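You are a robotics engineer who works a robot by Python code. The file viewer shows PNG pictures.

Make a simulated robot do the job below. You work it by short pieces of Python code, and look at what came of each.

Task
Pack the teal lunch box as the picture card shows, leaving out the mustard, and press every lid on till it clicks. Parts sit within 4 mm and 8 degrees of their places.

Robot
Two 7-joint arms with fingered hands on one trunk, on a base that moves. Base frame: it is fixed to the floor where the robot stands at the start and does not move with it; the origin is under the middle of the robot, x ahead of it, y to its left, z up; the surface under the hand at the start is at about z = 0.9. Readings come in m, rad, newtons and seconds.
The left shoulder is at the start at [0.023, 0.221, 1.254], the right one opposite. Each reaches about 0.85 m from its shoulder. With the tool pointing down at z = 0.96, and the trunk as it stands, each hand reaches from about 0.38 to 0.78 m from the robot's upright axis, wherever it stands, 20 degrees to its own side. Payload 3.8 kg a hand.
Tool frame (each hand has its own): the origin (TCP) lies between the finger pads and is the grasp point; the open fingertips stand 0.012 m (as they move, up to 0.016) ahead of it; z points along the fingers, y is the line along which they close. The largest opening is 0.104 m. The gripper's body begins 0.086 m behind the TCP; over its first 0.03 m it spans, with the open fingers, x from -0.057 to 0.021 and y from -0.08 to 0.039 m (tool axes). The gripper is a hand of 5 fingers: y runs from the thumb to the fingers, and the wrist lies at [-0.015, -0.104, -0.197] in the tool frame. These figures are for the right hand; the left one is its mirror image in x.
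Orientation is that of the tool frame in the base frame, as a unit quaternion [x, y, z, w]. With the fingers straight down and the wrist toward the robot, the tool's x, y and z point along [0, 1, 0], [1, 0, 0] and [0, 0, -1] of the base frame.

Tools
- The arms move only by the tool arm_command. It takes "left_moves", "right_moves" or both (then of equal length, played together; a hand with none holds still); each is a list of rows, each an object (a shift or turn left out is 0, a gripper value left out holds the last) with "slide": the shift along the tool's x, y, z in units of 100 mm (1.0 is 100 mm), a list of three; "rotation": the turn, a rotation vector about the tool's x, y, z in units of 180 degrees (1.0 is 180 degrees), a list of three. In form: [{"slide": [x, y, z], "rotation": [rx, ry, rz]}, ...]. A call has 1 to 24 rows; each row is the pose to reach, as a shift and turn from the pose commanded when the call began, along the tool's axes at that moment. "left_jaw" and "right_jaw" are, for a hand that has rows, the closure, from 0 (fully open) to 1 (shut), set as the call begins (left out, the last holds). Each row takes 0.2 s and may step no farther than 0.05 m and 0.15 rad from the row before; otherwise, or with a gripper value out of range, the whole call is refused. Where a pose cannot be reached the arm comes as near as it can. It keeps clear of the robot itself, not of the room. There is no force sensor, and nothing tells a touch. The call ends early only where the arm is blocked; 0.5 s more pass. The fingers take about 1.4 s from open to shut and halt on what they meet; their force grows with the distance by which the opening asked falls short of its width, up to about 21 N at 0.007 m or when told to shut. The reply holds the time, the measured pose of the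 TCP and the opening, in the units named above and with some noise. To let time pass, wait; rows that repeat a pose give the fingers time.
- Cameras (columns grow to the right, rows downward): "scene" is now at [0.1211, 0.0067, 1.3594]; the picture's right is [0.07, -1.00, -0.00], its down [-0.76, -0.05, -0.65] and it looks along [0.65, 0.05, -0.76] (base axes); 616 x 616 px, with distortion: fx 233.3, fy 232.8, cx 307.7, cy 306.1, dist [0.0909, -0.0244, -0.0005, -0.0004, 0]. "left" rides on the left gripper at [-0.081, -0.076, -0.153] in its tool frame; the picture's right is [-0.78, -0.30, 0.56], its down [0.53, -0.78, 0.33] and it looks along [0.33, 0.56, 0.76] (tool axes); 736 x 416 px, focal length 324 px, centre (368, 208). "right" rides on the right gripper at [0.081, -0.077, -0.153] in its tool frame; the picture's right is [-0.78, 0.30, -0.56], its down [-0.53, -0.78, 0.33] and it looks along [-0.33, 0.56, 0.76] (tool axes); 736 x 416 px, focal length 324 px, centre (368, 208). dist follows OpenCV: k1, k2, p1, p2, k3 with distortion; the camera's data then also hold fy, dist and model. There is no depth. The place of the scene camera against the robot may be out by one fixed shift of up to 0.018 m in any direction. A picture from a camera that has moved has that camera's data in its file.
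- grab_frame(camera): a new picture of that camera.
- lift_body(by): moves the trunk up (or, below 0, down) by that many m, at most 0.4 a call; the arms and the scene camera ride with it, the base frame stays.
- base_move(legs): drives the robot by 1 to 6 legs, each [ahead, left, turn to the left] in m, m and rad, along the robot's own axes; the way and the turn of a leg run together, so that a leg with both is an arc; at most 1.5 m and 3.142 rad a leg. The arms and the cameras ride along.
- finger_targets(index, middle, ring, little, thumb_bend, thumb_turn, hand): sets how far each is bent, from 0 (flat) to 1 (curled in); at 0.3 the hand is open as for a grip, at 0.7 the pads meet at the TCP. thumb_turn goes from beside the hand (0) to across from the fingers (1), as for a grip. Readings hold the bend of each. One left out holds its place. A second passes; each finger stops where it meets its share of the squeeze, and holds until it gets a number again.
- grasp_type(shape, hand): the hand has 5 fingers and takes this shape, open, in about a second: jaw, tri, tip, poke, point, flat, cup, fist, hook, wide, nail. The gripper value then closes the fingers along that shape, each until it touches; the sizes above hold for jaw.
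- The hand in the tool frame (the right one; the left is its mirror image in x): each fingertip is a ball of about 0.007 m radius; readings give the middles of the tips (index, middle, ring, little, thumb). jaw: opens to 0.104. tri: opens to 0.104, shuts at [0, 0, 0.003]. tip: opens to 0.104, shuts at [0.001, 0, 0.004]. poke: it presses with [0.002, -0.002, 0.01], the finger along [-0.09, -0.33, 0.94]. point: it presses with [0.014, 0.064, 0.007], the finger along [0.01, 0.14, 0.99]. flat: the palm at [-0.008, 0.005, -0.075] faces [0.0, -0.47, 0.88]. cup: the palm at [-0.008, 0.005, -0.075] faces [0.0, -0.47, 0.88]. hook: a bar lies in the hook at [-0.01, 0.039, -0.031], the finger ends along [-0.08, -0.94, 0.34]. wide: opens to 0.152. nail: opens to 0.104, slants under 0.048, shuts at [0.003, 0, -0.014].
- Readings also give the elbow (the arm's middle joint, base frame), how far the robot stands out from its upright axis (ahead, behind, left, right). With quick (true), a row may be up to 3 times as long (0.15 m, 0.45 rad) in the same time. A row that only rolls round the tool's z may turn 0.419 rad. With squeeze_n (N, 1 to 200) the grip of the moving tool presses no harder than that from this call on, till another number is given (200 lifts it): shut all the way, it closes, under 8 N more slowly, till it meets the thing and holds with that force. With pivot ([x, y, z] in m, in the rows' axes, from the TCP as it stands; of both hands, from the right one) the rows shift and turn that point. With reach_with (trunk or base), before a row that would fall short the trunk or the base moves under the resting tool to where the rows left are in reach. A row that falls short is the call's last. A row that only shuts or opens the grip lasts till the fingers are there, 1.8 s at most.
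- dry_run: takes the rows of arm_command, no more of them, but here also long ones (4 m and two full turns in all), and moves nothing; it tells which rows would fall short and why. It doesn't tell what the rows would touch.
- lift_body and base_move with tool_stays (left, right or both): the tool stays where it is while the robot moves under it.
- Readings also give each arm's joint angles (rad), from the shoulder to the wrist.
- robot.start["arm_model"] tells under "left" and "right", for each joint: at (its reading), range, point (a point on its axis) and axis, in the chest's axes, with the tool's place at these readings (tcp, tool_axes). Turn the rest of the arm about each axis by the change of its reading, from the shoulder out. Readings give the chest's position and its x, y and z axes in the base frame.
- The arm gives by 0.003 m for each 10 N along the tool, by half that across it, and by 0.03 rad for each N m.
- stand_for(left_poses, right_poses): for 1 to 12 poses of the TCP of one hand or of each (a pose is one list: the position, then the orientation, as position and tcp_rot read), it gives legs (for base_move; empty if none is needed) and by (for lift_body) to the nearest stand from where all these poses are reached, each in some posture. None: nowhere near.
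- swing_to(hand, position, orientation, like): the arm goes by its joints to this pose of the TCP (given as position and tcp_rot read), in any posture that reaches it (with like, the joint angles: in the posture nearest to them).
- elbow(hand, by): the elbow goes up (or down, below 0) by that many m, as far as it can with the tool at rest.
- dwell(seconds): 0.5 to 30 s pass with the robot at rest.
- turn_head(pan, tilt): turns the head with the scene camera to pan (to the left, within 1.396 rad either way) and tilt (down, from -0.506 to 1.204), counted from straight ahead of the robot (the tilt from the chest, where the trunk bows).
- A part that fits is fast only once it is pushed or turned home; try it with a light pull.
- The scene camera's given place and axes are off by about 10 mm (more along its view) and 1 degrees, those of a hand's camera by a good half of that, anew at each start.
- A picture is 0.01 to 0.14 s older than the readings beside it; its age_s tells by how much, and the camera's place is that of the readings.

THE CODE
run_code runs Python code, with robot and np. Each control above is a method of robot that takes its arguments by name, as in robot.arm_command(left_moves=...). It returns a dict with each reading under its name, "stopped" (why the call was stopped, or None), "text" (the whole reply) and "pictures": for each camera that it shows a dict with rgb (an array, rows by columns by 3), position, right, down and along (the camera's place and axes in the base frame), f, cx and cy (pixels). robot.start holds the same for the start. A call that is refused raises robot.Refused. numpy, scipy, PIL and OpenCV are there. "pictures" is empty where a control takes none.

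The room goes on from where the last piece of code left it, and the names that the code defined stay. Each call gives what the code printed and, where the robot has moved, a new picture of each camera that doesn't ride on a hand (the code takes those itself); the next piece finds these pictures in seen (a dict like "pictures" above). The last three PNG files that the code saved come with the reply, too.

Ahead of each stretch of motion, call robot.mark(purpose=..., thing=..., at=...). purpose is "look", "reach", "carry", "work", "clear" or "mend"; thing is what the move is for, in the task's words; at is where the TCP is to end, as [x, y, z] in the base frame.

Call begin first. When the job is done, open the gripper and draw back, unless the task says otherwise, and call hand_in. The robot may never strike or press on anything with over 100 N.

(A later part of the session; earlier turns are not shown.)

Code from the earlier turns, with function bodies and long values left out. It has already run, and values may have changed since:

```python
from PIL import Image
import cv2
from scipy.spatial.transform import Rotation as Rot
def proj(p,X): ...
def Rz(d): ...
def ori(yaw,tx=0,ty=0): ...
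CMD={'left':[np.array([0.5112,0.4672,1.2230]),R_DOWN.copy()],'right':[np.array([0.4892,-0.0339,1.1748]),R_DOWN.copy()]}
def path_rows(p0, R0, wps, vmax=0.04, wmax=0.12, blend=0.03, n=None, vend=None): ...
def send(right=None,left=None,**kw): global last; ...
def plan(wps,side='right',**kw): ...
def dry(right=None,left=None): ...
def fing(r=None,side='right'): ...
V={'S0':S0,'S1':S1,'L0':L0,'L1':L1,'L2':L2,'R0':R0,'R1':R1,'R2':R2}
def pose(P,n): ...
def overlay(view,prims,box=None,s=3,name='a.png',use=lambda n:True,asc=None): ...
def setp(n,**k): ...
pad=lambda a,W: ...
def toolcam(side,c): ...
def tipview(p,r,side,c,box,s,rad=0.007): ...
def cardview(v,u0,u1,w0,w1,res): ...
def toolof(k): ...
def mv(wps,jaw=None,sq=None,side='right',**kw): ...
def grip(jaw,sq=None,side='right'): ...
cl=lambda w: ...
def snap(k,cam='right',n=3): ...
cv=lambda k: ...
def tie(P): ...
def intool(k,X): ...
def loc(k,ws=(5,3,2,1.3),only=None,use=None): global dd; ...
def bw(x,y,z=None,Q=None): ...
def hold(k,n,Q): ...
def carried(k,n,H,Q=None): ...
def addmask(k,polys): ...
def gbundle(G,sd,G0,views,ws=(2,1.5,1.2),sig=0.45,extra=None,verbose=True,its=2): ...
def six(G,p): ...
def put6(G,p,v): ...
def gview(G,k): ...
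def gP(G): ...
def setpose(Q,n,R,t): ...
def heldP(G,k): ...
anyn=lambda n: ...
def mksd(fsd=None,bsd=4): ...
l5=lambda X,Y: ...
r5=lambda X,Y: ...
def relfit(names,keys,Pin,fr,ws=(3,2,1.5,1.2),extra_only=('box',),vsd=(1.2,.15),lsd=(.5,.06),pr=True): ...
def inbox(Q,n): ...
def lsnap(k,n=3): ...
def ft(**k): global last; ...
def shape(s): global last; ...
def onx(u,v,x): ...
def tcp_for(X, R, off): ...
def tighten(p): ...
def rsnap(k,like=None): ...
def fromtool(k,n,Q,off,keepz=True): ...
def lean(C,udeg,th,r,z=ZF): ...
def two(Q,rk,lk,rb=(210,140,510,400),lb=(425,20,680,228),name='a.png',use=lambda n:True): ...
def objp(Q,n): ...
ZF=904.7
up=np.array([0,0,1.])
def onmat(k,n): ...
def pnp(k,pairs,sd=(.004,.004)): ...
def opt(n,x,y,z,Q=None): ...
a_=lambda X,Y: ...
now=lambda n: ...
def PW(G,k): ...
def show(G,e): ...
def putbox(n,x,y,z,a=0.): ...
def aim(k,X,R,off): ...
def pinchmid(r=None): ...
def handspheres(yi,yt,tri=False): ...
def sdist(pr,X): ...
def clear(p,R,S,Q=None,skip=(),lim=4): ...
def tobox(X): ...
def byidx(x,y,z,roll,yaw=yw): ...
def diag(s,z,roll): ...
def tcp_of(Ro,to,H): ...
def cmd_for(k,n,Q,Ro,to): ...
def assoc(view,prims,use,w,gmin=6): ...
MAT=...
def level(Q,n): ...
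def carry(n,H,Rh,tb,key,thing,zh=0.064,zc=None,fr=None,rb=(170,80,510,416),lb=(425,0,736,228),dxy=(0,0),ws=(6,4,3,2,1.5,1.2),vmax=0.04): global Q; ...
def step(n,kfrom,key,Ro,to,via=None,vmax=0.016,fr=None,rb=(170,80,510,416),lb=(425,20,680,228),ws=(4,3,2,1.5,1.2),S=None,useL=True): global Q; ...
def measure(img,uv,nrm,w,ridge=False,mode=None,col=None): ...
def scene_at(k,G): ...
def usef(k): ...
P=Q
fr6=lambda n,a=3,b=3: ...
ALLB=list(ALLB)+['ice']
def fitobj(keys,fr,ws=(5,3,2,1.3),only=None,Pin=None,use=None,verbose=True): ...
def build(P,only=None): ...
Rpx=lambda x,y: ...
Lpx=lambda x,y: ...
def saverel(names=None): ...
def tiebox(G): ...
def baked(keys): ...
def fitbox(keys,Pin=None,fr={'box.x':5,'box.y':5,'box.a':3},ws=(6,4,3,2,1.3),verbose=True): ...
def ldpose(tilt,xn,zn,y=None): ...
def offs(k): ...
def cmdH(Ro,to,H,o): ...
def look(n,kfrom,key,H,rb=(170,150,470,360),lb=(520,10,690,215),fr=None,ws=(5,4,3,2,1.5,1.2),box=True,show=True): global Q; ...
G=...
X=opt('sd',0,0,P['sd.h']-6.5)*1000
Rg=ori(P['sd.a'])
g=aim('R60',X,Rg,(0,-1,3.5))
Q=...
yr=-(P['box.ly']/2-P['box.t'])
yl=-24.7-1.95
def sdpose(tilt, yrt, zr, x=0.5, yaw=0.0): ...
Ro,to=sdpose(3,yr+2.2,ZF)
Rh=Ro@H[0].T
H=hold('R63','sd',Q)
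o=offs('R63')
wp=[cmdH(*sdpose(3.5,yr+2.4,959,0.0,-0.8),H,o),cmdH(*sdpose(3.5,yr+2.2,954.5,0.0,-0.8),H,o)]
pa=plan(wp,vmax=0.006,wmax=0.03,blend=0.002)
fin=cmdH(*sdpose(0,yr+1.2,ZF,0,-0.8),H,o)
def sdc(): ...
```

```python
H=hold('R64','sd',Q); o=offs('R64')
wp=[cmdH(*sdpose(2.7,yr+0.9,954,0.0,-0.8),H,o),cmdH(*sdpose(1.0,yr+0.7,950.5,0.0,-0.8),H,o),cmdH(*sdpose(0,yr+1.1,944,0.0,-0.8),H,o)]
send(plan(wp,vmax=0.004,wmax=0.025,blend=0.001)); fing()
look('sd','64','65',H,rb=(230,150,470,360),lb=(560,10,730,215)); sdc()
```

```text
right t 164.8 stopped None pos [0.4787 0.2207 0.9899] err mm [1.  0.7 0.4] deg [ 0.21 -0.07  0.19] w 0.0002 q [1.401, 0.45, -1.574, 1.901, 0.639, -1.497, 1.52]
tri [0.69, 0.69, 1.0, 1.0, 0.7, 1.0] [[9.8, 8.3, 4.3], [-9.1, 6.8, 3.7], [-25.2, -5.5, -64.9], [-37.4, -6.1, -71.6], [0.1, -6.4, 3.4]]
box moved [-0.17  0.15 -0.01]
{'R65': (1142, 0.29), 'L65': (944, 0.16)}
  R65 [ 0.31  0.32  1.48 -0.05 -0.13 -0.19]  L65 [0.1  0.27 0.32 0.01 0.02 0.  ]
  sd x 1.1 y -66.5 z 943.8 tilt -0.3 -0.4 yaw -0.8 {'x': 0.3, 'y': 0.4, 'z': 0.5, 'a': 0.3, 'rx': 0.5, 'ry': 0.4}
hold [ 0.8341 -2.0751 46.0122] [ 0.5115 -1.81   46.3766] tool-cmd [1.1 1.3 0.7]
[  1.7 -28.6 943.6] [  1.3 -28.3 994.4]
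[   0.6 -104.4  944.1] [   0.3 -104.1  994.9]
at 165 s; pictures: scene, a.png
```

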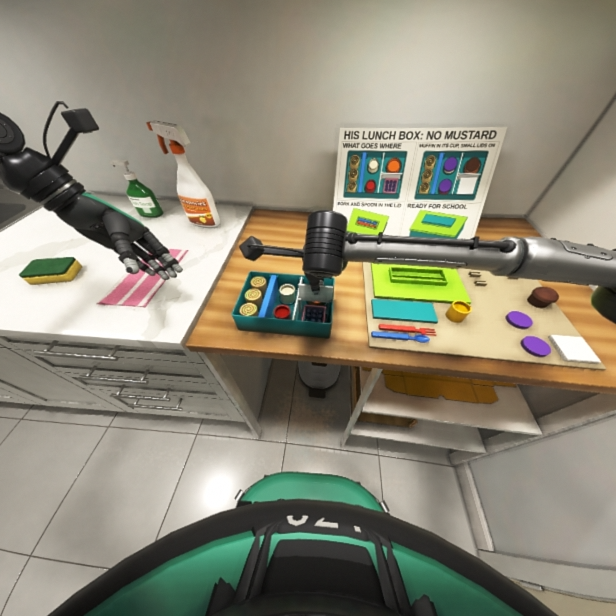

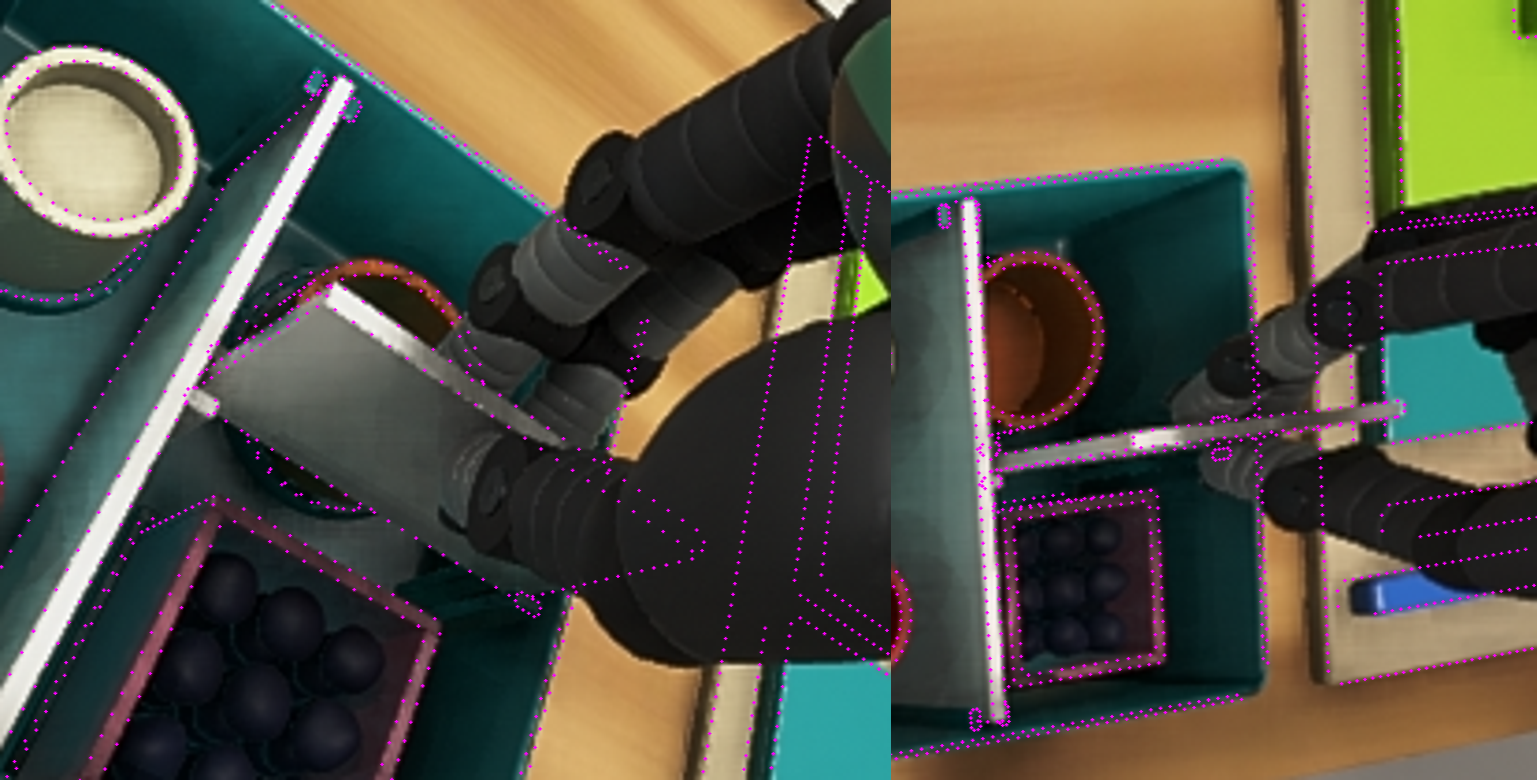

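```python
H=hold('R65','sd',Q); o=offs('R65')
wp=[cmdH(*sdpose(0,yr+1.2,935,0.2,-0.8),H,o),cmdH(*sdpose(0,yr+1.2,ZF+1.8,0.2,-0.8),H,o)]
send(plan(wp,vmax=0.012,wmax=0.05,blend=0.003)); fing()
look('sd','65','66',H,rb=(230,150,470,360),lb=(530,10,700,215)); sdc()
print({k:round(v,1) for k,v in P.items() if k.startswith('muf') or k.startswith('cup')})
print([ (p['name'],{k:v for k,v in p.items() if k not in('R','t','name')}) for p in build(P) if p['name'].startswith('muf') or p['name'].startswith('cup')])
for k in V:
    if V[k]['cam']=='right':
        u=proj(cv(k),opt('muf',0,0,15)[None])[0]
        d=np.linalg.norm(cv(k)['position']-opt('muf',0,0,15))
        if 20<u[0]<716 and 20<u[1]<396 and d<.45: print(k,u.round(),round(d,3),V[k]['mask'][int(u[1]),int(u[0])])
```

```text
right t 166.4 stopped None pos [0.4777 0.2207 0.9521] err mm [ 0.1  0.4 -0.1] deg [-0.15 -0.11  0.22] w 0.0002 q [1.34, 0.44, -1.611, 1.861, 0.574, -1.449, 1.538]
tri [0.69, 0.7, 1.0, 1.0, 0.7, 1.0] [[9.8, 8.3, 4.3], [-9.1, 6.8, 3.7], [-26.4, -4.2, -64.8], [-37.4, -6.1, -71.6], [-1.4, -7.5, 2.9]]
box moved [-0.04 -0.1  -0.02]
{'R66': (972, 0.29), 'L66': (863, 0.16)}
  R66 [-0.96 -0.54  0.62 -0.09 -0.14 -0.23]  L66 [ 0.01  0.2   0.06  0.    0.01 -0.01]
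  sd x 0.6 y -66.1 z 906.9 tilt -0.1 -0.0 yaw 0.8 {'x': 0.5, 'y': 1.3, 'z': 0.9, 'a': 1.1, 'rx': 1.4, 'ry': 0.8}
hold [ 0.5115 -1.81   46.3766] [ 0.9726 -1.4831 45.8673] tool-cmd [0.8 1.  0.6]
[  0.1 -28.2 906.9] [  0.1 -28.1 957.7]
[   1.1 -104.   907. ] [   1.1 -103.9  957.8]
{'cup.x': 515.0, 'cup.y': 217.5, 'cup.z': 904.6, 'cup.a': -3.0, 'muf.x': 535.0, 'muf.y': -298.5, 'muf.z': 907.1, 'muf.a': 0.0, 'cup.r': 24.8, 'cup.h': 21.2, 'cup.ri': 22.0, 'cup.r0': 24.8, 'muf.r': 20.0, 'muf.h': 27.0}
[('cup', {'kind': 'cyl', 'r': 0.024790568658245613, 'r0': 0.02482519407477521, 'z0': 0.0, 'z1': 0.021234582416471633, 'edges': 'tvb', 'solid': True}), ('cup/i', {'kind': 'cyl', 'r': 0.02198195713508637, 'r0': 0.02198195713508637, 'z0': 0.0, 'z1': 0.021234582416471633, 'edges': 't', 'solid': False}), ('muf', {'kind': 'cyl', 'r': 0.023, 'r0': 0.023, 'z0': 0.0, 'z1': 0.03, 'edges': '', 'solid': True})]
R0 [301. 292.] 0.447 False
R16 [377. 323.] 0.277 True
R17 [410. 320.] 0.244 True
R18 [408. 320.] 0.243 True
R23 [379. 296.] 0.267 False
R24 [417. 298.] 0.231 True
R25 [417. 298.] 0.231 True
R39 [343. 375.] 0.245 False
R40 [380. 379.] 0.213 False
R41 [381. 378.] 0.214 False
at 166 s; pictures: scene, a.png
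```

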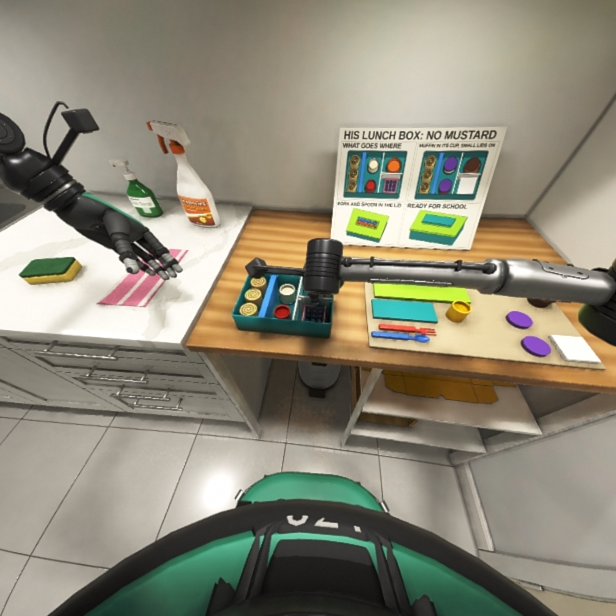

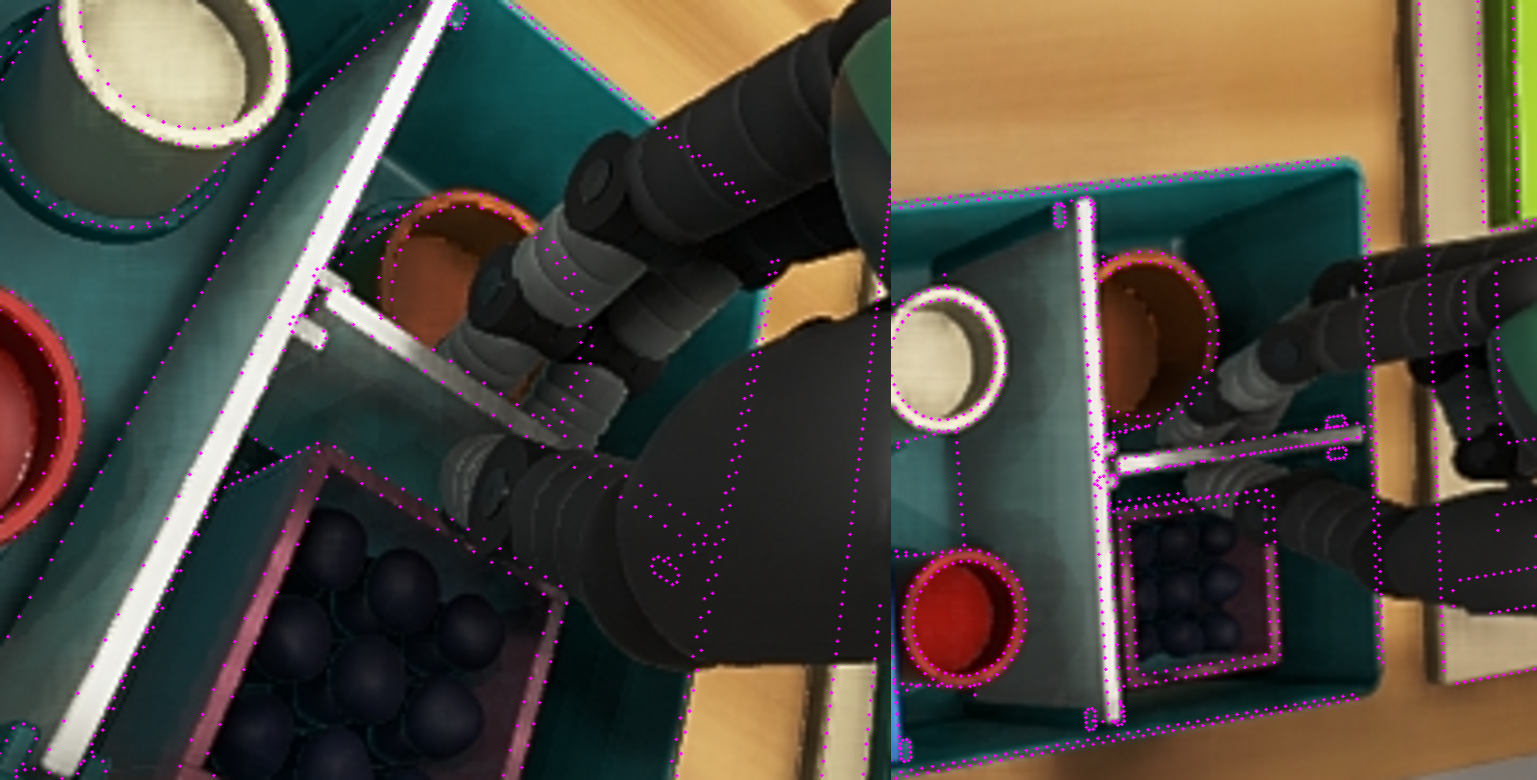

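```python
ims=[]
ks=['R23','R39','R40','R0']+[k for k in V if V[k]['cam']=='scene'][-1:]
for k in ks:
    u=proj(cv(k),opt('muf',0,0,15)[None])[0]; h=45 if k not in('R0',) and V[k]['cam']!='scene' else 24
    im=Image.fromarray(V[k]['rgb']).crop((int(u[0]-h),int(u[1]-h),int(u[0]+h),int(u[1]+h))).resize((600,600),Image.BICUBIC)
    a=(255*(np.array(im)/255.)**0.6).astype(np.uint8); ims.append(a); print(k,int(u[0]-h),int(u[1]-h),300/h,cv(k)['position'])
ims.append(np.zeros_like(ims[0]))
Image.fromarray(np.vstack([np.hstack(ims[:3]),np.hstack(ims[3:6])])).save('a.png')
```

```text
R23 334 250 6.666666666666667 [ 0.3981 -0.3453  1.1471]
R39 298 329 6.666666666666667 [ 0.4287 -0.2322  1.1329]
R40 335 333 6.666666666666667 [ 0.4269 -0.2313  1.0935]
R0 276 268 12.5 [ 0.4133 -0.1588  1.3286]
S16 515 273 12.5 [0.1153 0.2159 1.3505]
at 166 s; pictures: a.png
```

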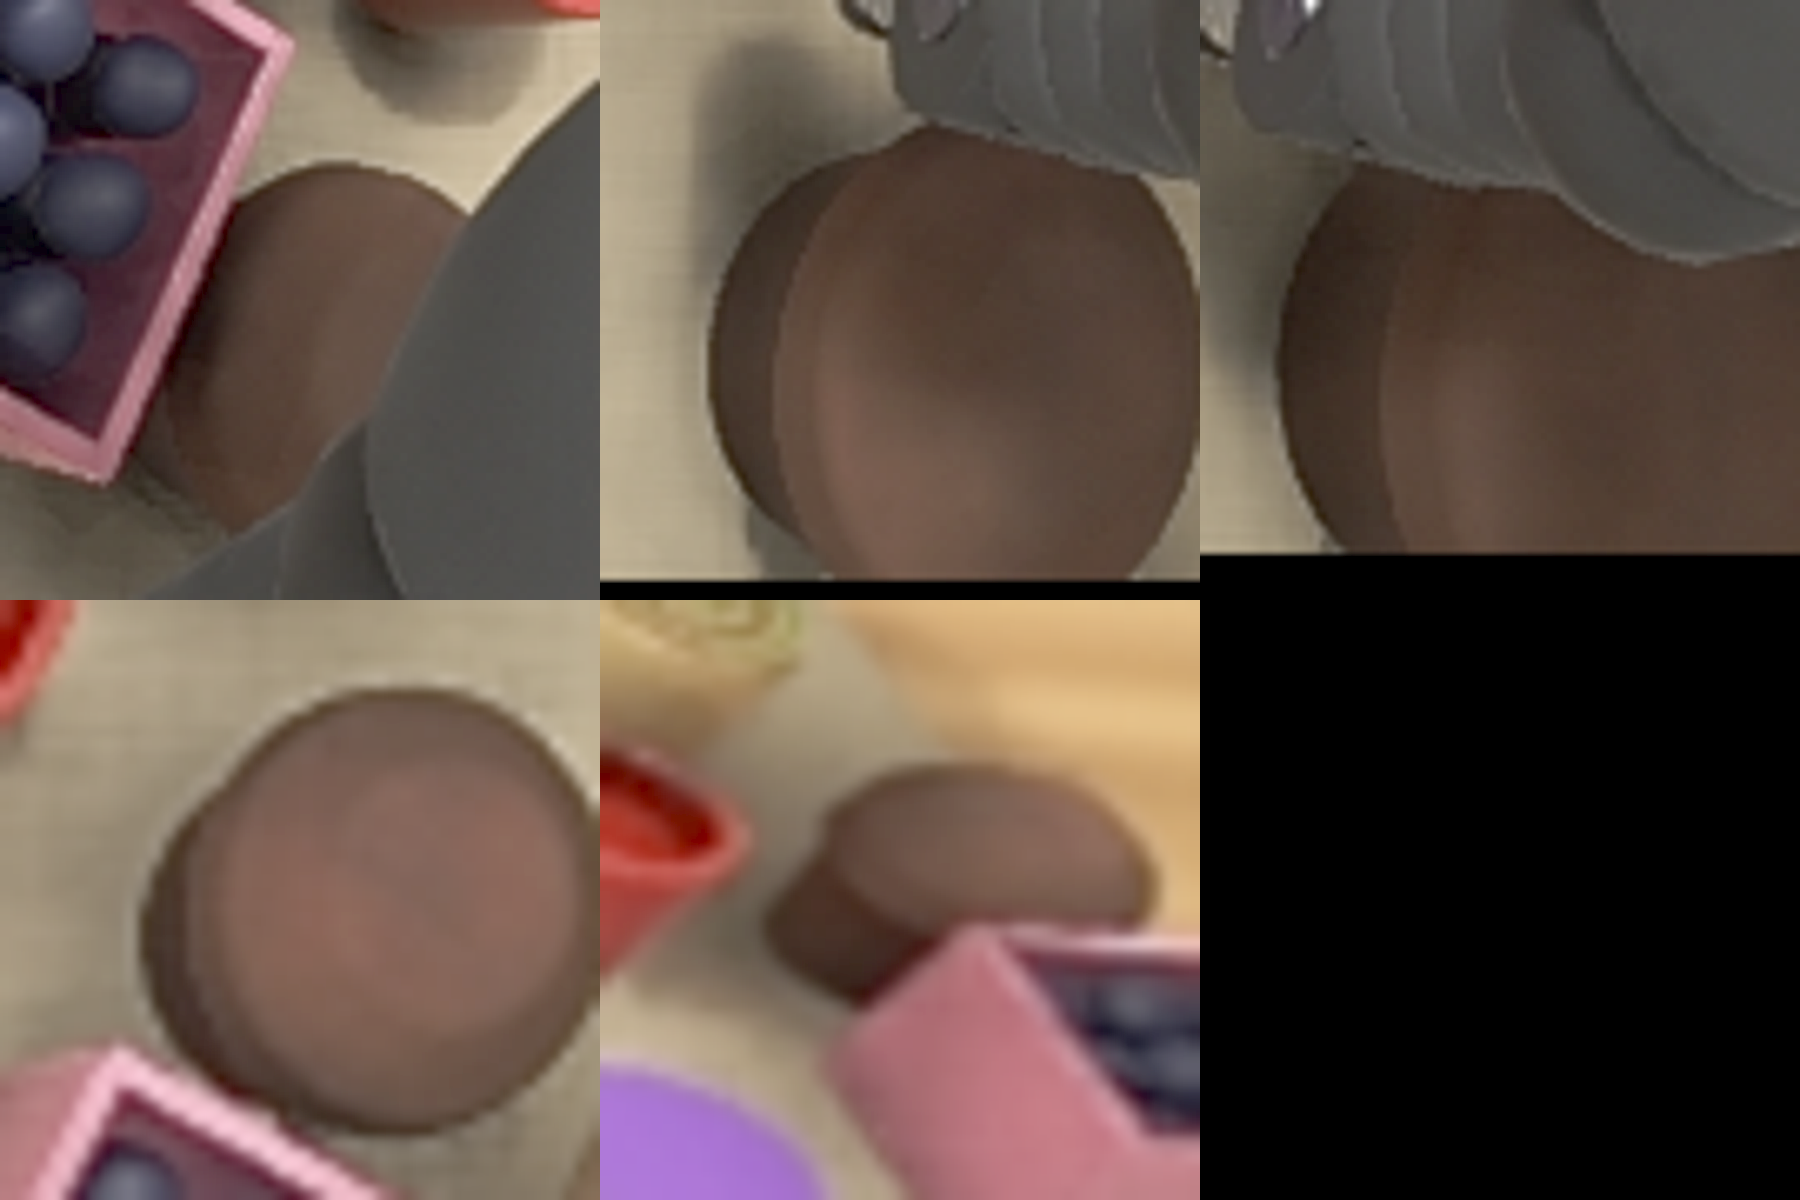

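```python
from scipy.optimize import least_squares
from scipy import ndimage as ndi
def rays(v,U):
    U=np.atleast_2d(U); 
    if 'dist' in v and v['dist'] is not None and np.any(v['dist']):
        K=np.array([[v['f'],0,v['cx']],[0,v.get('fy',v['f']),v['cy']],[0,0,1.]]); n=cv2.undistortPoints(U.reshape(-1,1,2).astype(float),K,np.array(v['dist'],float)).reshape(-1,2)
    else: n=(U-[v['cx'],v['cy']])/v['f']
    d=n[:,:1]*v['right']+n[:,1:]*v['down']+v['along']; return d/np.linalg.norm(d,axis=1)[:,None]
v=cv('R39'); X=opt('muf',3,4,15); print(proj(v,X[None]), np.cross(rays(v,proj(v,X[None]))[0],X-v['position'])*1000)
snap('S66','scene')
def mufedge(k,c,rad=40):
    v=cv(k); u=proj(v,c[None])[0]; im=v['rgb'].astype(float); g=im[...,1]; out=[]
    Rr=rad*v['f']/1000/np.linalg.norm(c-v['position'])
    for th in np.linspace(0,2*np.pi,120,endpoint=False):
        s=np.arange(0,Rr,0.25); p=u+np.outer(s,[np.cos(th),np.sin(th)])
        if p[:,0].min()<1 or p[:,1].min()<1 or p[:,0].max()>im.shape[1]-2 or p[:,1].max()>im.shape[0]-2:
            ok=(p[:,0]>1)&(p[:,1]>1)&(p[:,0]<im.shape[1]-2)&(p[:,1]<im.shape[0]-2); p=p[ok]; s=s[ok]
        if len(s)<20: continue
        G_=ndi.map_coordinates(g,[p[:,1],p[:,0]],order=1); R_=ndi.map_coordinates(im[...,0],[p[:,1],p[:,0]],order=1); B_=ndi.map_coordinates(im[...,2],[p[:,1],p[:,0]],order=1)
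        d=np.gradient(G_); i=int(np.argmax(d))
        if i<10 or i>len(s)-10: continue
        a,b=i-8,i+8
        if not(G_[a]<55 and R_[a]>G_[a]*1.15 and G_[b]>G_[a]+30 and R_[b]<G_[b]*1.45 and B_[b]<G_[b]*.9): continue
        m=(G_[a]+G_[b])/2; j=a+np.argmax(G_[a:b]>m); t=(m-G_[j-1])/(G_[j]-G_[j-1]); out.append(p[j-1]+t*(p[j]-p[j-1]))
    return np.array(out)
def mufsd(X,q):
    r,h,a,c,z0=q; rho=np.hypot(X[...,0],X[...,1]); z=X[...,2]
    d1=np.stack([rho-r,np.abs(z-h/2)-h/2],-1); dc=np.minimum(d1.max(-1),0)+np.linalg.norm(np.maximum(d1,0),axis=-1)
    k0=np.hypot(rho/a,(z-z0)/c); k1=np.hypot(rho/a**2,(z-z0)/c**2); return np.minimum(dc,k0*(k0-1)/k1)
def mufres(E,c,q,R=np.eye(3)):
    out=[]
    for k,U in E.items():
        if len(U)==0: continue
        v=cv(k); d=rays(v,U); o=v['position']*1000-np.array(c); t0=-(d@(o-[0,0,15])); t=t0[:,None]+np.linspace(-32,32,257)
        out.append(mufsd((o+d[:,None]*t[...,None])@R,q).min(1)*(1 if V[k]['cam']!='scene' else .4))
    return np.concatenate(out)
c0=opt('muf',0,0,18); E={k:mufedge(k,c0) for k in ['R23','R39','R40','R41','R0','S16','S66']}; print({k:len(v) for k,v in E.items()})
f=lambda x:np.r_[mufres(E,[x[0],x[1],P['muf.z']],[x[2],x[5],x[3],x[4],x[5]]),(x[4]-9)/3]
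s=least_squares(f,[535,-298.5,20,23,9,24],loss='soft_l1',f_scale=.4,diff_step=1e-4); print(s.x,np.median(abs(s.fun)))
ims=[]
for k in E:
    u=proj(cv(k),c0[None])[0]; h=55 if k not in('R0',) and V[k]['cam']!='scene' else 24; x0,y0=int(u[0]-h),int(u[1]-h); sc=450/(2*h)
    a=np.array(Image.fromarray(V[k]['rgb']).crop((x0,y0,x0+2*h,y0+2*h)).resize((450,450),Image.BICUBIC)).copy()
    if len(E[k]):
        rr=mufres({k:E[k]},[s.x[0],s.x[1],P['muf.z']],[s.x[2],s.x[5],s.x[3],s.x[4],s.x[5]])
        for p,r_ in zip(E[k],rr): cv2.circle(a,(int((p[0]-x0+.5)*sc),int((p[1]-y0+.5)*sc)),2,(0,255,0) if abs(r_)<.5 else (255,0,0) if r_>0 else (0,0,255),-1)
    ims.append(a)
ims.append(ims[0]*0); Image.fromarray(np.vstack([np.hstack(ims[:4]),np.hstack(ims[4:])])).save('a.png')
```

```text
[[345.1501 366.5621]] [0. 0. 0.]
{'R23': 28, 'R39': 56, 'R40': 32, 'R41': 36, 'R0': 92, 'S16': 0, 'S66': 0}
[ 536.7568 -303.9461   18.5223   22.615    19.4461   24.0467] 0.1651779776777289
at 166 s; pictures: a.png
```

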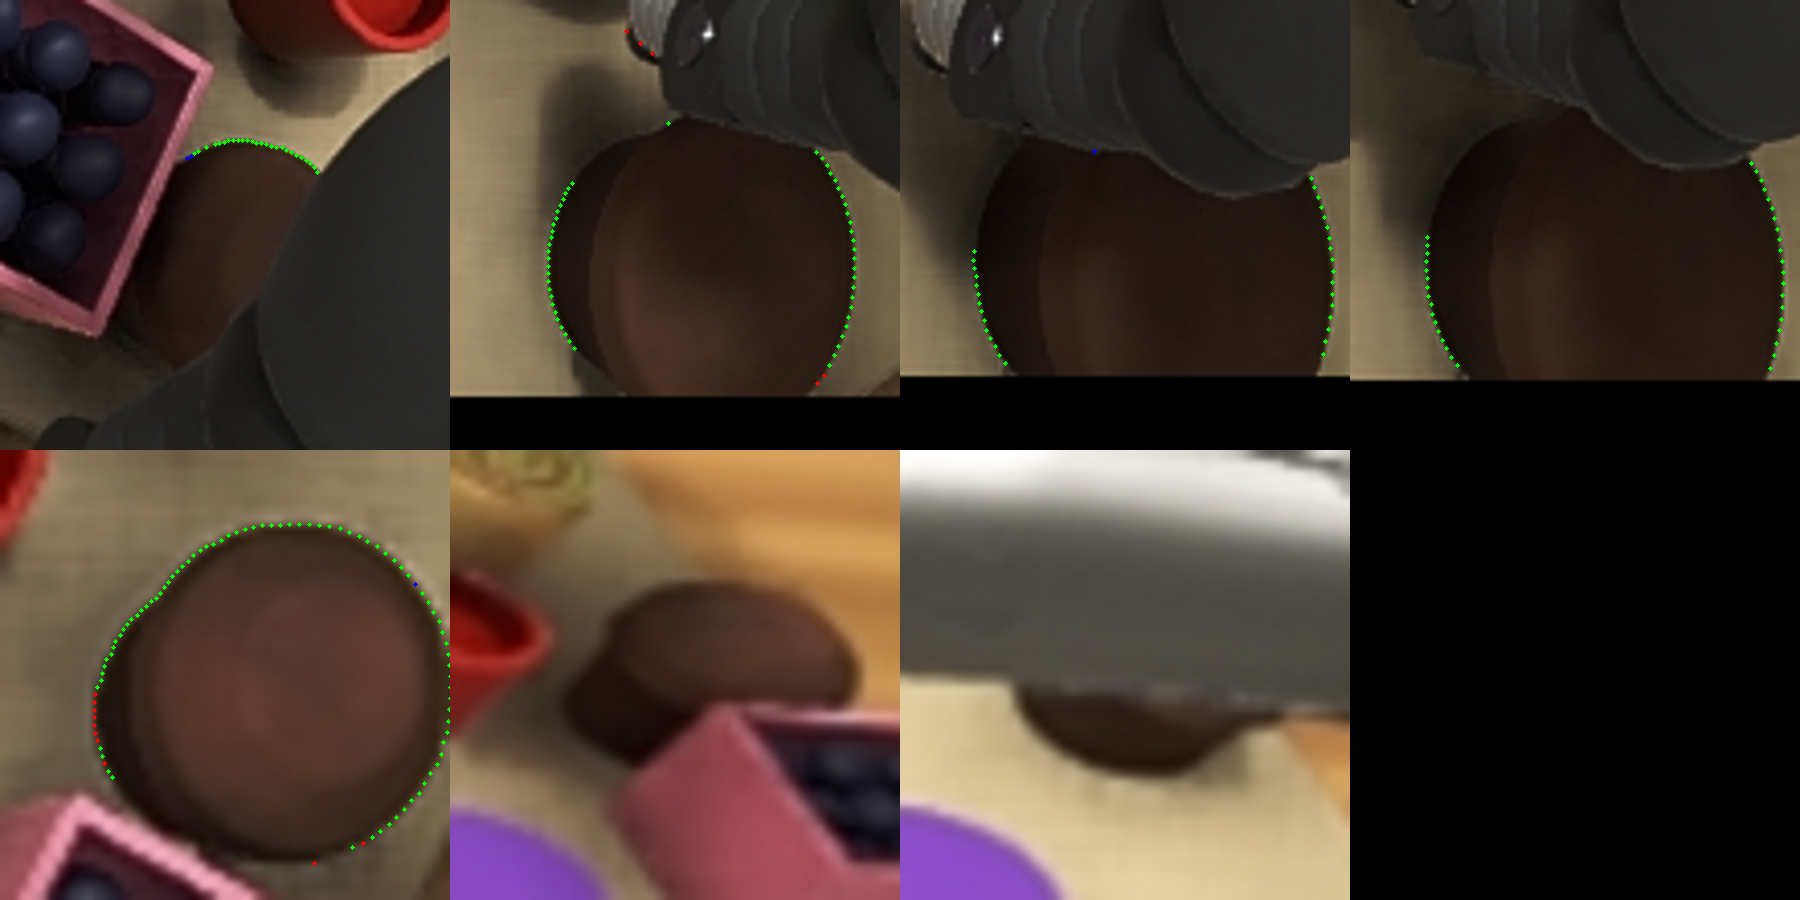

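```python
def capres(E,c,q):
    r,h,a,cz,z0=q; return mufres(E,c,[1,1,a,cz,z0])
Ec={'R39':np.array([[323.7,384],[327.3,365.5],[327.5,403.5]]),'R40':np.array([[361.8,391],[364.5,372]]),'R0':np.array([[290.7,291.5],[293.3,299.3]]),'S16':np.array([[534.5,295.3],[538.5,298.1]])}
E2={**E,'S16':np.array([[545.7,285.7],[559.1,295.7],[556.5,290],[538,287.5],[527.9,298.5],[533,303.2],[530.5,294.5]])}; E2.pop('S66')
def f(x):
    c=[x[0],x[1],P['muf.z']]; q=[x[2],x[5],x[3],x[4],x[5]]
    return np.r_[mufres({k:v for k,v in E2.items() if k!='S16'},c,q)*.5,mufres({'S16':E2['S16']},c,q)*3,capres(Ec,c,q)*2]
s=least_squares(f,[536,-302,19,23,11,28],loss='soft_l1',f_scale=.4,diff_step=1e-4); print(s.x,np.median(abs(s.fun)),s.fun[-17:].round(1))
```

```text
[ 536.6115 -303.7315   18.3755   22.4778   14.5856   26.7527] 0.14239727726034662 [-0.2 -0.5 -0.8 -0.1 -3.4 -0.8 -2.4  0.3  0.9  2.  -0.  -0.6 -0.3  1.6 -1.4 -0.9 -1.9]
at 166 s; pictures: none, as the robot has not moved
```

```python
P.update({'muf.x':536.6,'muf.y':-303.7,'muf.r':18.8,'muf.h':27.5,'muf.ra':22.5,'muf.c':13.})
_b4=build
def build(P,only=None):
    o=[p for p in _b4(P,only) if not p['name'].startswith('muf')]
    if (only is None or 'muf' in only) and 'muf.ra' in P:
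        R,t=pose(P,'muf'); m=lambda k:P['muf.'+k]/1000
        o.append(dict(name='muf',R=R,t=t,kind='cyl',r=m('r'),r0=m('r'),z0=0.,z1=m('h')-.006,edges='vb',solid=True))
        o.append(dict(name='muf/cap',R=R,t=t,kind='cyl',r=m('ra'),r0=m('ra'),z0=m('h')-.001,z1=m('h'),edges='t',solid=True))
    return o
print([ {k:v for k,v in p.items()} for p in build(P,{'cup'})][0].keys())
putbox('sd',0.6,-66.0,ZF,-0.4)
BOXONLY=lambda:[n for n in set(k.split('.')[0] for k in P) if n not in ALLB and n!='sd']
def best(C,z,w,tri=False,skip=(),yaws=range(-60,136,4),rolls=(0,),dxy=3):
    out=[]
    S=handspheres(w,-w,tri); pr=[p for p in build(P) if p['solid'] and p['name'].split('/')[0] not in set(skip)|set(BOXONLY())]
    X0=np.array([s[1] for s in S]); r=np.array([s[2] for s in S])
    for yw in yaws:
      for ro in rolls:
        R=ori(P['box.a']+yw,ro); p=tcp_for(bw(C[0],C[1],z)*1000,R,(0,0,3.5)); X=p+X0@R.T/1000
        d=np.array([sdist(q,X)-r for q in pr]); i,j=np.unravel_index(d.argmin(),d.shape); out.append((round(float(d.min()),1),yw,ro,S[j][0],pr[i]['name']))
    return sorted(out,reverse=True)
for z in (935,939):
    for w in (27.5,31): print('muf',z,w,best((36.1,-68.3),z,w)[:5])
for n,C in (('mayo',(35.2,7.2)),('red',(-35.4,6.5))):
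    for z in (941,944,947):
        for w in (27.5,30.5): print(n,z,w,best(C,z,w,skip=(n,))[:3])
for z in (943,947,951,955):
    for w in (33.5,36.5): print('tub',z,w,best((-36.6,-66.5),z,w,skip=('tub',),yaws=(0,86,90,94))[:2])
```

```text
dict_keys(['name', 'kind', 'R', 't', 'r', 'r0', 'z0', 'z1', 'edges', 'solid'])
muf 935 27.5 [(0.7, -52, 0, 'idx', 'box/wy1'), (-0.8, -56, 0, 'idx', 'box/wy1'), (-1.1, 132, 0, 'thb', 'box/wx0'), (-1.1, -48, 0, 'thb', 'sd'), (-1.4, 48, 0, 'thb', 'box/rib4')]
muf 935 31 [(-1.3, -52, 0, 'thb', 'ld/rib1'), (-2.3, -56, 0, 'idx', 'box/wy1'), (-2.4, -48, 0, 'thb', 'sd'), (-2.6, 132, 0, 'thb', 'box/wx0'), (-3.5, 128, 0, 'thb', 'box/wy1')]
muf 939 27.5 [(0.7, -52, 0, 'idx', 'box/wy1'), (0.2, -48, 0, 'thb', 'sd'), (-0.1, 132, 0, 'thb', 'box/wx0'), (-0.7, 128, 0, 'thb', 'box/wy1'), (-0.8, -56, 0, 'idx', 'box/wy1')]
muf 939 31 [(-0.8, -52, 0, 'idx', 'box/wy1'), (-1.3, 132, 0, 'thb', 'box/wx0'), (-1.5, -48, 0, 'thb', 'sd'), (-2.3, -56, 0, 'idx', 'box/wy1'), (-2.7, 128, 0, 'thb', 'box/wy1')]
mayo 941 27.5 [(-2.1, 36, 0, 'idx', 'box/wx0'), (-3.0, 40, 0, 'idx', 'box/rib1'), (-3.1, -36, 0, 'idx', 'box/wx0')]
mayo 941 30.5 [(-3.4, 36, 0, 'idx', 'box/wx0'), (-3.8, -36, 0, 'idx', 'box/wx0'), (-4.0, 40, 0, 'idx', 'box/rib1')]
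mayo 944 27.5 [(-1.5, 40, 0, 'idx', 'box/rib1'), (-2.1, 36, 0, 'idx', 'box/wx0'), (-2.1, -36, 0, 'idx', 'box/wx0')]
mayo 944 30.5 [(-2.1, 40, 0, 'idx', 'box/rib1'), (-3.0, -40, 0, 'idx', 'box/rib2'), (-3.4, 36, 0, 'idx', 'box/wx0')]
mayo 947 27.5 [(-0.4, 40, 0, 'idx', 'box/wx0'), (-0.4, -40, 0, 'idx', 'box/wx0'), (-0.5, 44, 0, 'thb', 'ld')]
mayo 947 30.5 [(-1.4, 40, 0, 'idx', 'box/wx0'), (-1.4, -40, 0, 'idx', 'box/rib2'), (-1.7, 44, 0, 'thb', 'ld')]
red 941 27.5 [(-2.4, -40, 0, 'thb', 'box/rib6'), (-3.4, -44, 0, 'idx', 'ld'), (-3.7, 36, 0, 'thb', 'box/wx1')]
red 941 30.5 [(-3.9, -40, 0, 'thb', 'box/wx1'), (-4.6, -44, 0, 'idx', 'ld'), (-5.1, 40, 0, 'thb', 'box/rib7')]
red 944 27.5 [(-2.0, 40, 0, 'thb', 'box/wx1'), (-2.0, -40, 0, 'thb', 'box/wx1'), (-3.2, 44, 0, 'thb', 'ld')]
red 944 30.5 [(-3.4, 40, 0, 'thb', 'box/wx1'), (-3.4, -40, 0, 'thb', 'box/wx1'), (-3.9, 44, 0, 'thb', 'ld')]
red 947 27.5 [(-0.7, 40, 0, 'thb', 'box/wx1'), (-0.7, -40, 0, 'thb', 'box/wx1'), (-1.1, 44, 0, 'thb', 'ld')]
red 947 30.5 [(-1.8, -40, 0, 'thb', 'box/wx1'), (-2.2, 40, 0, 'thb', 'box/rib7'), (-2.3, 44, 0, 'thb', 'ld')]
tub 943 33.5 [(-7.8, 94, 0, 'thb', 'box/wy1'), (-7.8, 90, 0, 'thb', 'box/wy1')]
tub 943 36.5 [(-8.6, 0, 0, 'idx', 'sd'), (-8.8, 90, 0, 'thb', 'box/wy1')]
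tub 947 33.5 [(-6.3, 94, 0, 'thb', 'box/wy1'), (-6.3, 90, 0, 'thb', 'box/wy1')]
tub 947 36.5 [(-8.4, 94, 0, 'thb', 'box/wy1'), (-8.4, 86, 0, 'thb', 'box/wy1')]
tub 951 33.5 [(-5.1, 94, 0, 'thb', 'box/wy1'), (-5.1, 86, 0, 'thb', 'box/wy1')]
tub 951 36.5 [(-6.8, 94, 0, 'thb', 'box/wy1'), (-6.8, 86, 0, 'thb', 'box/wy1')]
tub 955 33.5 [(-3.6, 94, 0, 'thb', 'box/wy1'), (-3.6, 90, 0, 'thb', 'box/wy1')]
tub 955 36.5 [(-5.5, 94, 0, 'thb', 'box/wy1'), (-5.5, 90, 0, 'thb', 'box/wy1')]
at 166 s; pictures: none, as the robot has not moved
```

```python
p0,R0_=CMD['right']
Rg=ori(P['box.a']-52); X=opt('muf',0,0,P['muf.h'])*1000
g=tcp_for(X,Rg,(0,-0.5,3.5)); hov=g+up*0.05
pa=[(p0+up*0.001,R0_),(p0+up*0.005,R0_)]
pa+=path_rows(pa[-1][0],R0_,[(np.r_[p0[:2],1.008],R0_),(np.r_[hov[:2],1.003],Rg),(hov,Rg)],blend=[0.025,0.015])
t=dry(pa+[(g,Rg)]); print(len(pa),t.split('\n')[0],g)
t2=dry([(np.r_[p0[:2],1.01],R0_),(bw(36,-68,1010),Rg),(bw(36,-68,938),Rg)]); print(t2.split('\n')[0])
if t.startswith('every') and t2.startswith('every'):
    robot.mark(purpose='reach',thing='muffin',at=g.tolist())
    send(pa,right_jaw=cl(11)); shape('tip')
    MAT.discard('sd')
    rsnap('R67','R60'); loc('R67',use=lambda k,n:onmat(k,n) and not n.startswith('muf'))
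    overlay(cv('R67'),build(P),(170,110,510,400),4,'a.png')
    lsnap('L67'); G=fitbox(['L67'],ws=(3,2,1.3))
    Q2=relfit(['sd','ld','tub'],['L67'],{**P,'sd.rx':0.,'sd.ry':0.},{'sd.x':1,'sd.y':1,'sd.z':1.5,'sd.a':1,'ld.x':.5,'ld.y':.5,'tub.x':1,'tub.y':1,'tub.a':2},extra_only=ALLB)
    overlay(cv('L67'),build(Q2),(425,40,690,228),6,'c.png')
```

```text
19 every row is in reach [ 0.5369 -0.3041  0.9381]
every row is in reach
right t 170.7 stopped None pos [ 0.5389 -0.3046  0.9878] err mm [ 2.  -0.5 -0.3] deg [0.04 0.25 0.09] w 0.0112 q [1.374, 1.239, -1.454, 1.489, 0.869, -1.262, 1.347]
tip [0.32, 0.92, 0.95, 0.96, 0.31, 0.97] [[1.4, 57.9, 2.0], [-10.2, -3.6, -45.9], [-24.7, -7.1, -55.6], [-36.6, -7.3, -61.9], [0.8, -58.6, 1.8]]
R67 dv [ 0.1 -0.2  1.3] [0.02 0.06 0.05] tool-cmd [1.7 1.3 1.4] [0.   0.06 0.03]
{'L67': (996, 0.16)}
box.x 482.52(0.1); box.y 287.97(0.1); box.a -3.09(0.0)
{'L67': (1073, 0.15)}
  L67 [-0.01  0.07  0.04  0.01  0.    0.  ]
  sd x 1.0 y -66.0 z 904.8 tilt 0.0 0.0 yaw -0.4 {'x': 0.2, 'y': 0.9, 'z': 0.9, 'a': 0.4}
  ld x 1.0 y -24.7 z 904.7 tilt 0.0 0.0 yaw 90.0 {'x': 0.4, 'y': 0.2}
  tub x -37.8 y -66.9 z 904.7 tilt 0.0 0.0 yaw -0.1 {'x': 0.2, 'y': 0.2, 'a': 0.5}
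at 173 s; pictures: scene, a.png, c.png
```

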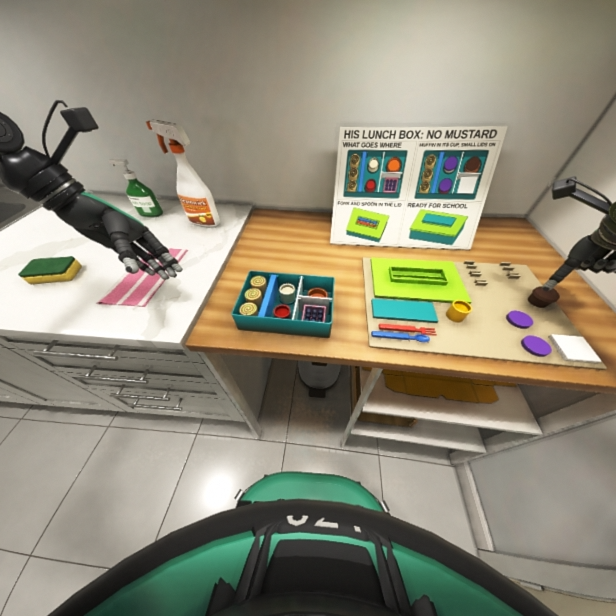

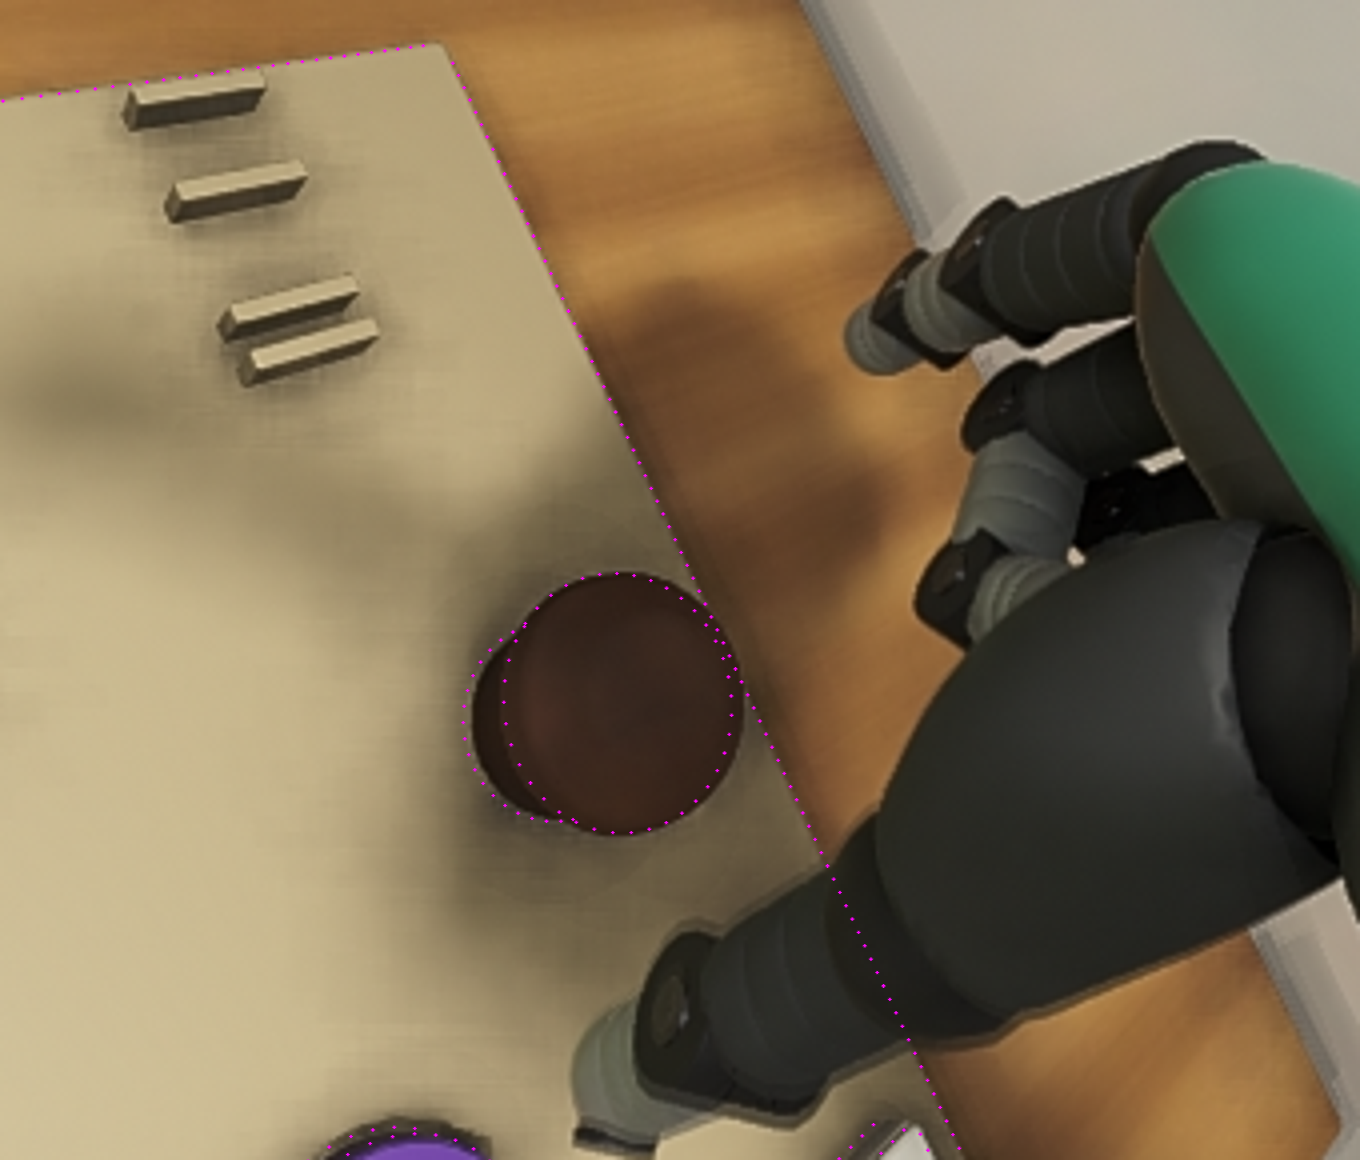

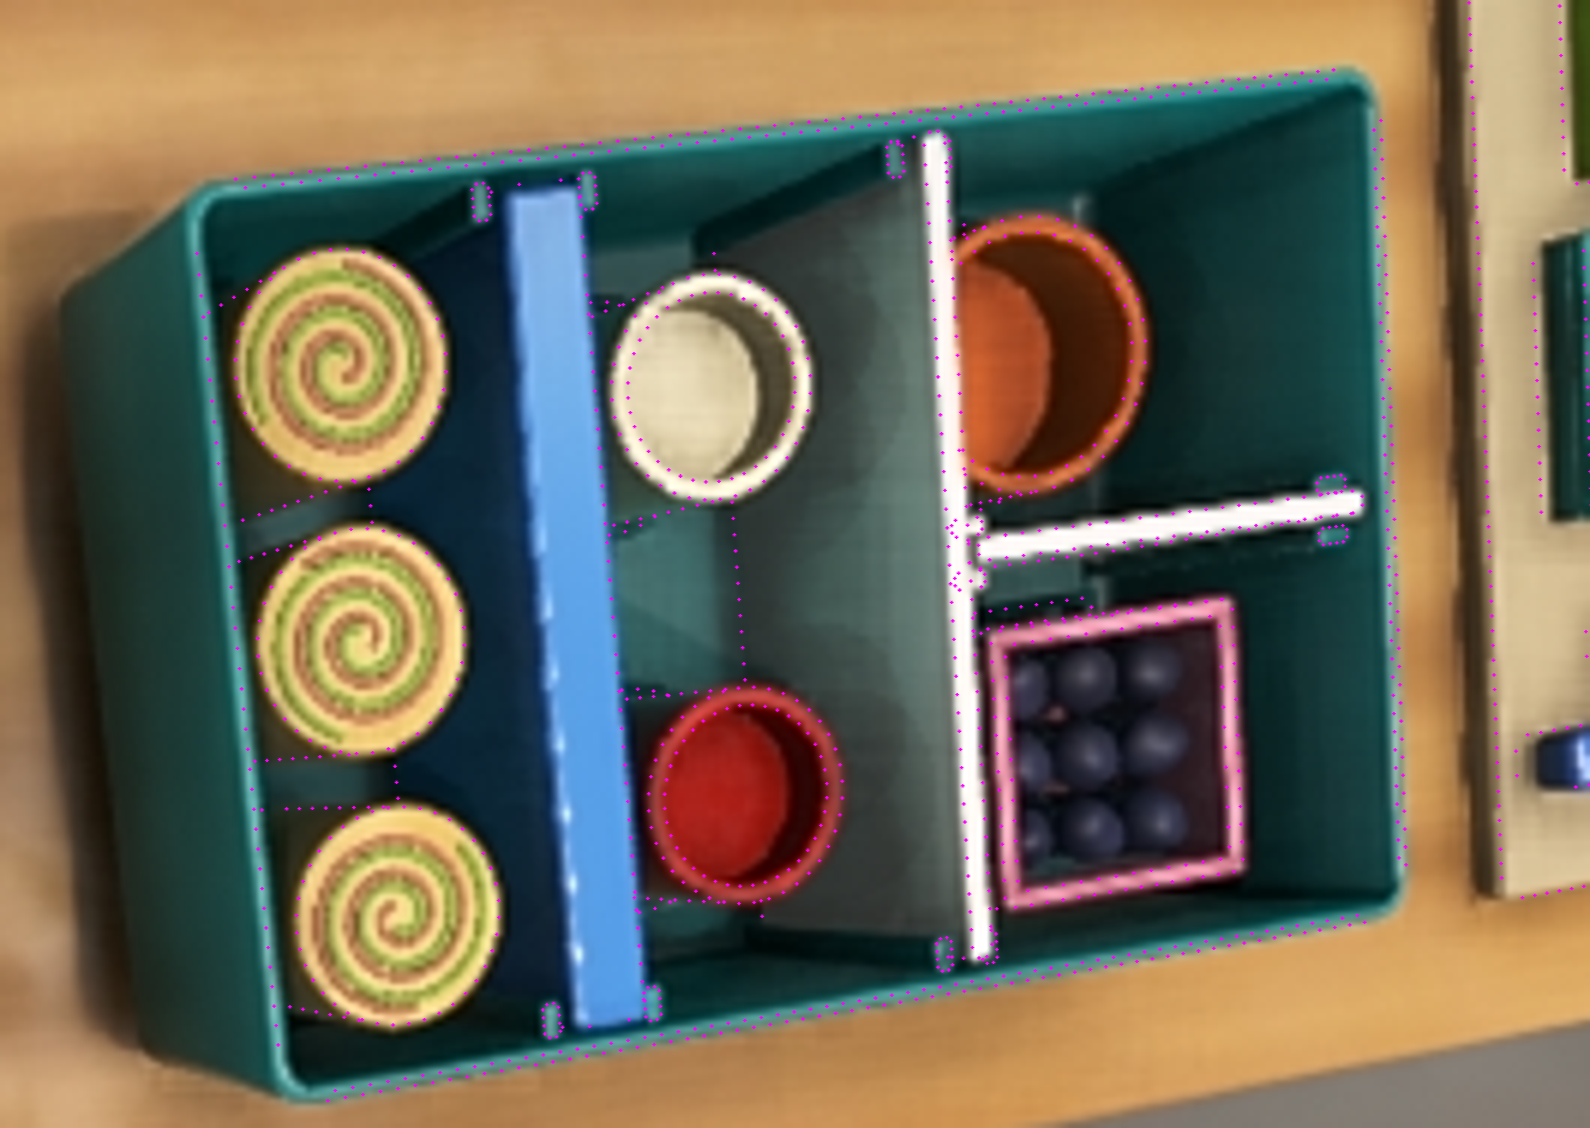

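```python
P.update(G)
for n in ('sd','ld','tub'):
    for a in 'xya': P[n+'.'+a]=Q2[n+'.'+a]
putbox('sd',1.0,-66,ZF,-0.4); ALLB.append('sd'); saverel()
rsnap('R67','R67'); loc('R67',use=lambda k,n:onmat(k,n) and not n.startswith('muf')); snap('S67','scene')
E2['R67']=mufedge('R67',c0); print(len(E2['R67']))
def f(x):
    c=[x[0],x[1],P['muf.z']]; q=[x[2],x[5],x[3],x[4],x[5]]
    return np.r_[mufres({k:v for k,v in E2.items() if k!='S16'},c,q)*.5,mufres({'S16':E2['S16']},c,q)*3,capres(Ec,c,q)*2]
s=least_squares(f,[536,-302,19,23,11,28],loss='soft_l1',f_scale=.4,diff_step=1e-4); print(s.x,np.median(abs(s.fun)))
def mufdraw(k,c,q,h=45,sc=9,R=np.eye(3)):
    v=cv(k); u=proj(v,(np.array(c)/1000+up*.018)[None])[0]; x0,y0=int(u[0]-h),int(u[1]-h)
    a=np.array(Image.fromarray(v['rgb']).crop((x0,y0,x0+2*h,y0+2*h)).resize((2*h*sc,2*h*sc),Image.BICUBIC)); a=(255*(a/255.)**0.6).astype(np.uint8).copy()
    gx,gy=np.meshgrid(np.arange(0,2*h,.75),np.arange(0,2*h,.75)); U=np.c_[gx.ravel()+x0,gy.ravel()+y0]
    for qq in (q,[1,1]+list(q[2:])):
        D=mufres({k:U},c,qq,R).reshape(gx.shape)
        import contourpy
        for L in contourpy.contour_generator(gx,gy,D).lines(0):
            for p in L[::3]: cv2.circle(a,(int((p[0]+.5)*sc),int((p[1]+.5)*sc)),1,(255,0,255),-1)
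    return a
try:
    x=s.x; a=mufdraw('R67',[x[0],x[1],P['muf.z']],[x[2],x[5],x[3],x[4],x[5]]); b=mufdraw('S67',[x[0],x[1],P['muf.z']],[x[2],x[5],x[3],x[4],x[5]],27,15)
    Image.fromarray(np.hstack([a,b])).save('a.png')
except Exception as e: print(e)
```

```text
R67 dv [ 0.1 -0.3  1.3] [0.02 0.05 0.05] tool-cmd [1.7 1.3 1.4] [0.01 0.07 0.02]
102
[ 536.35   -303.7487   18.1233   22.6811   13.8386   27.2062] 0.14922678615980337
No module named 'contourpy'
at 176 s; pictures: none, as the robot has not moved
```

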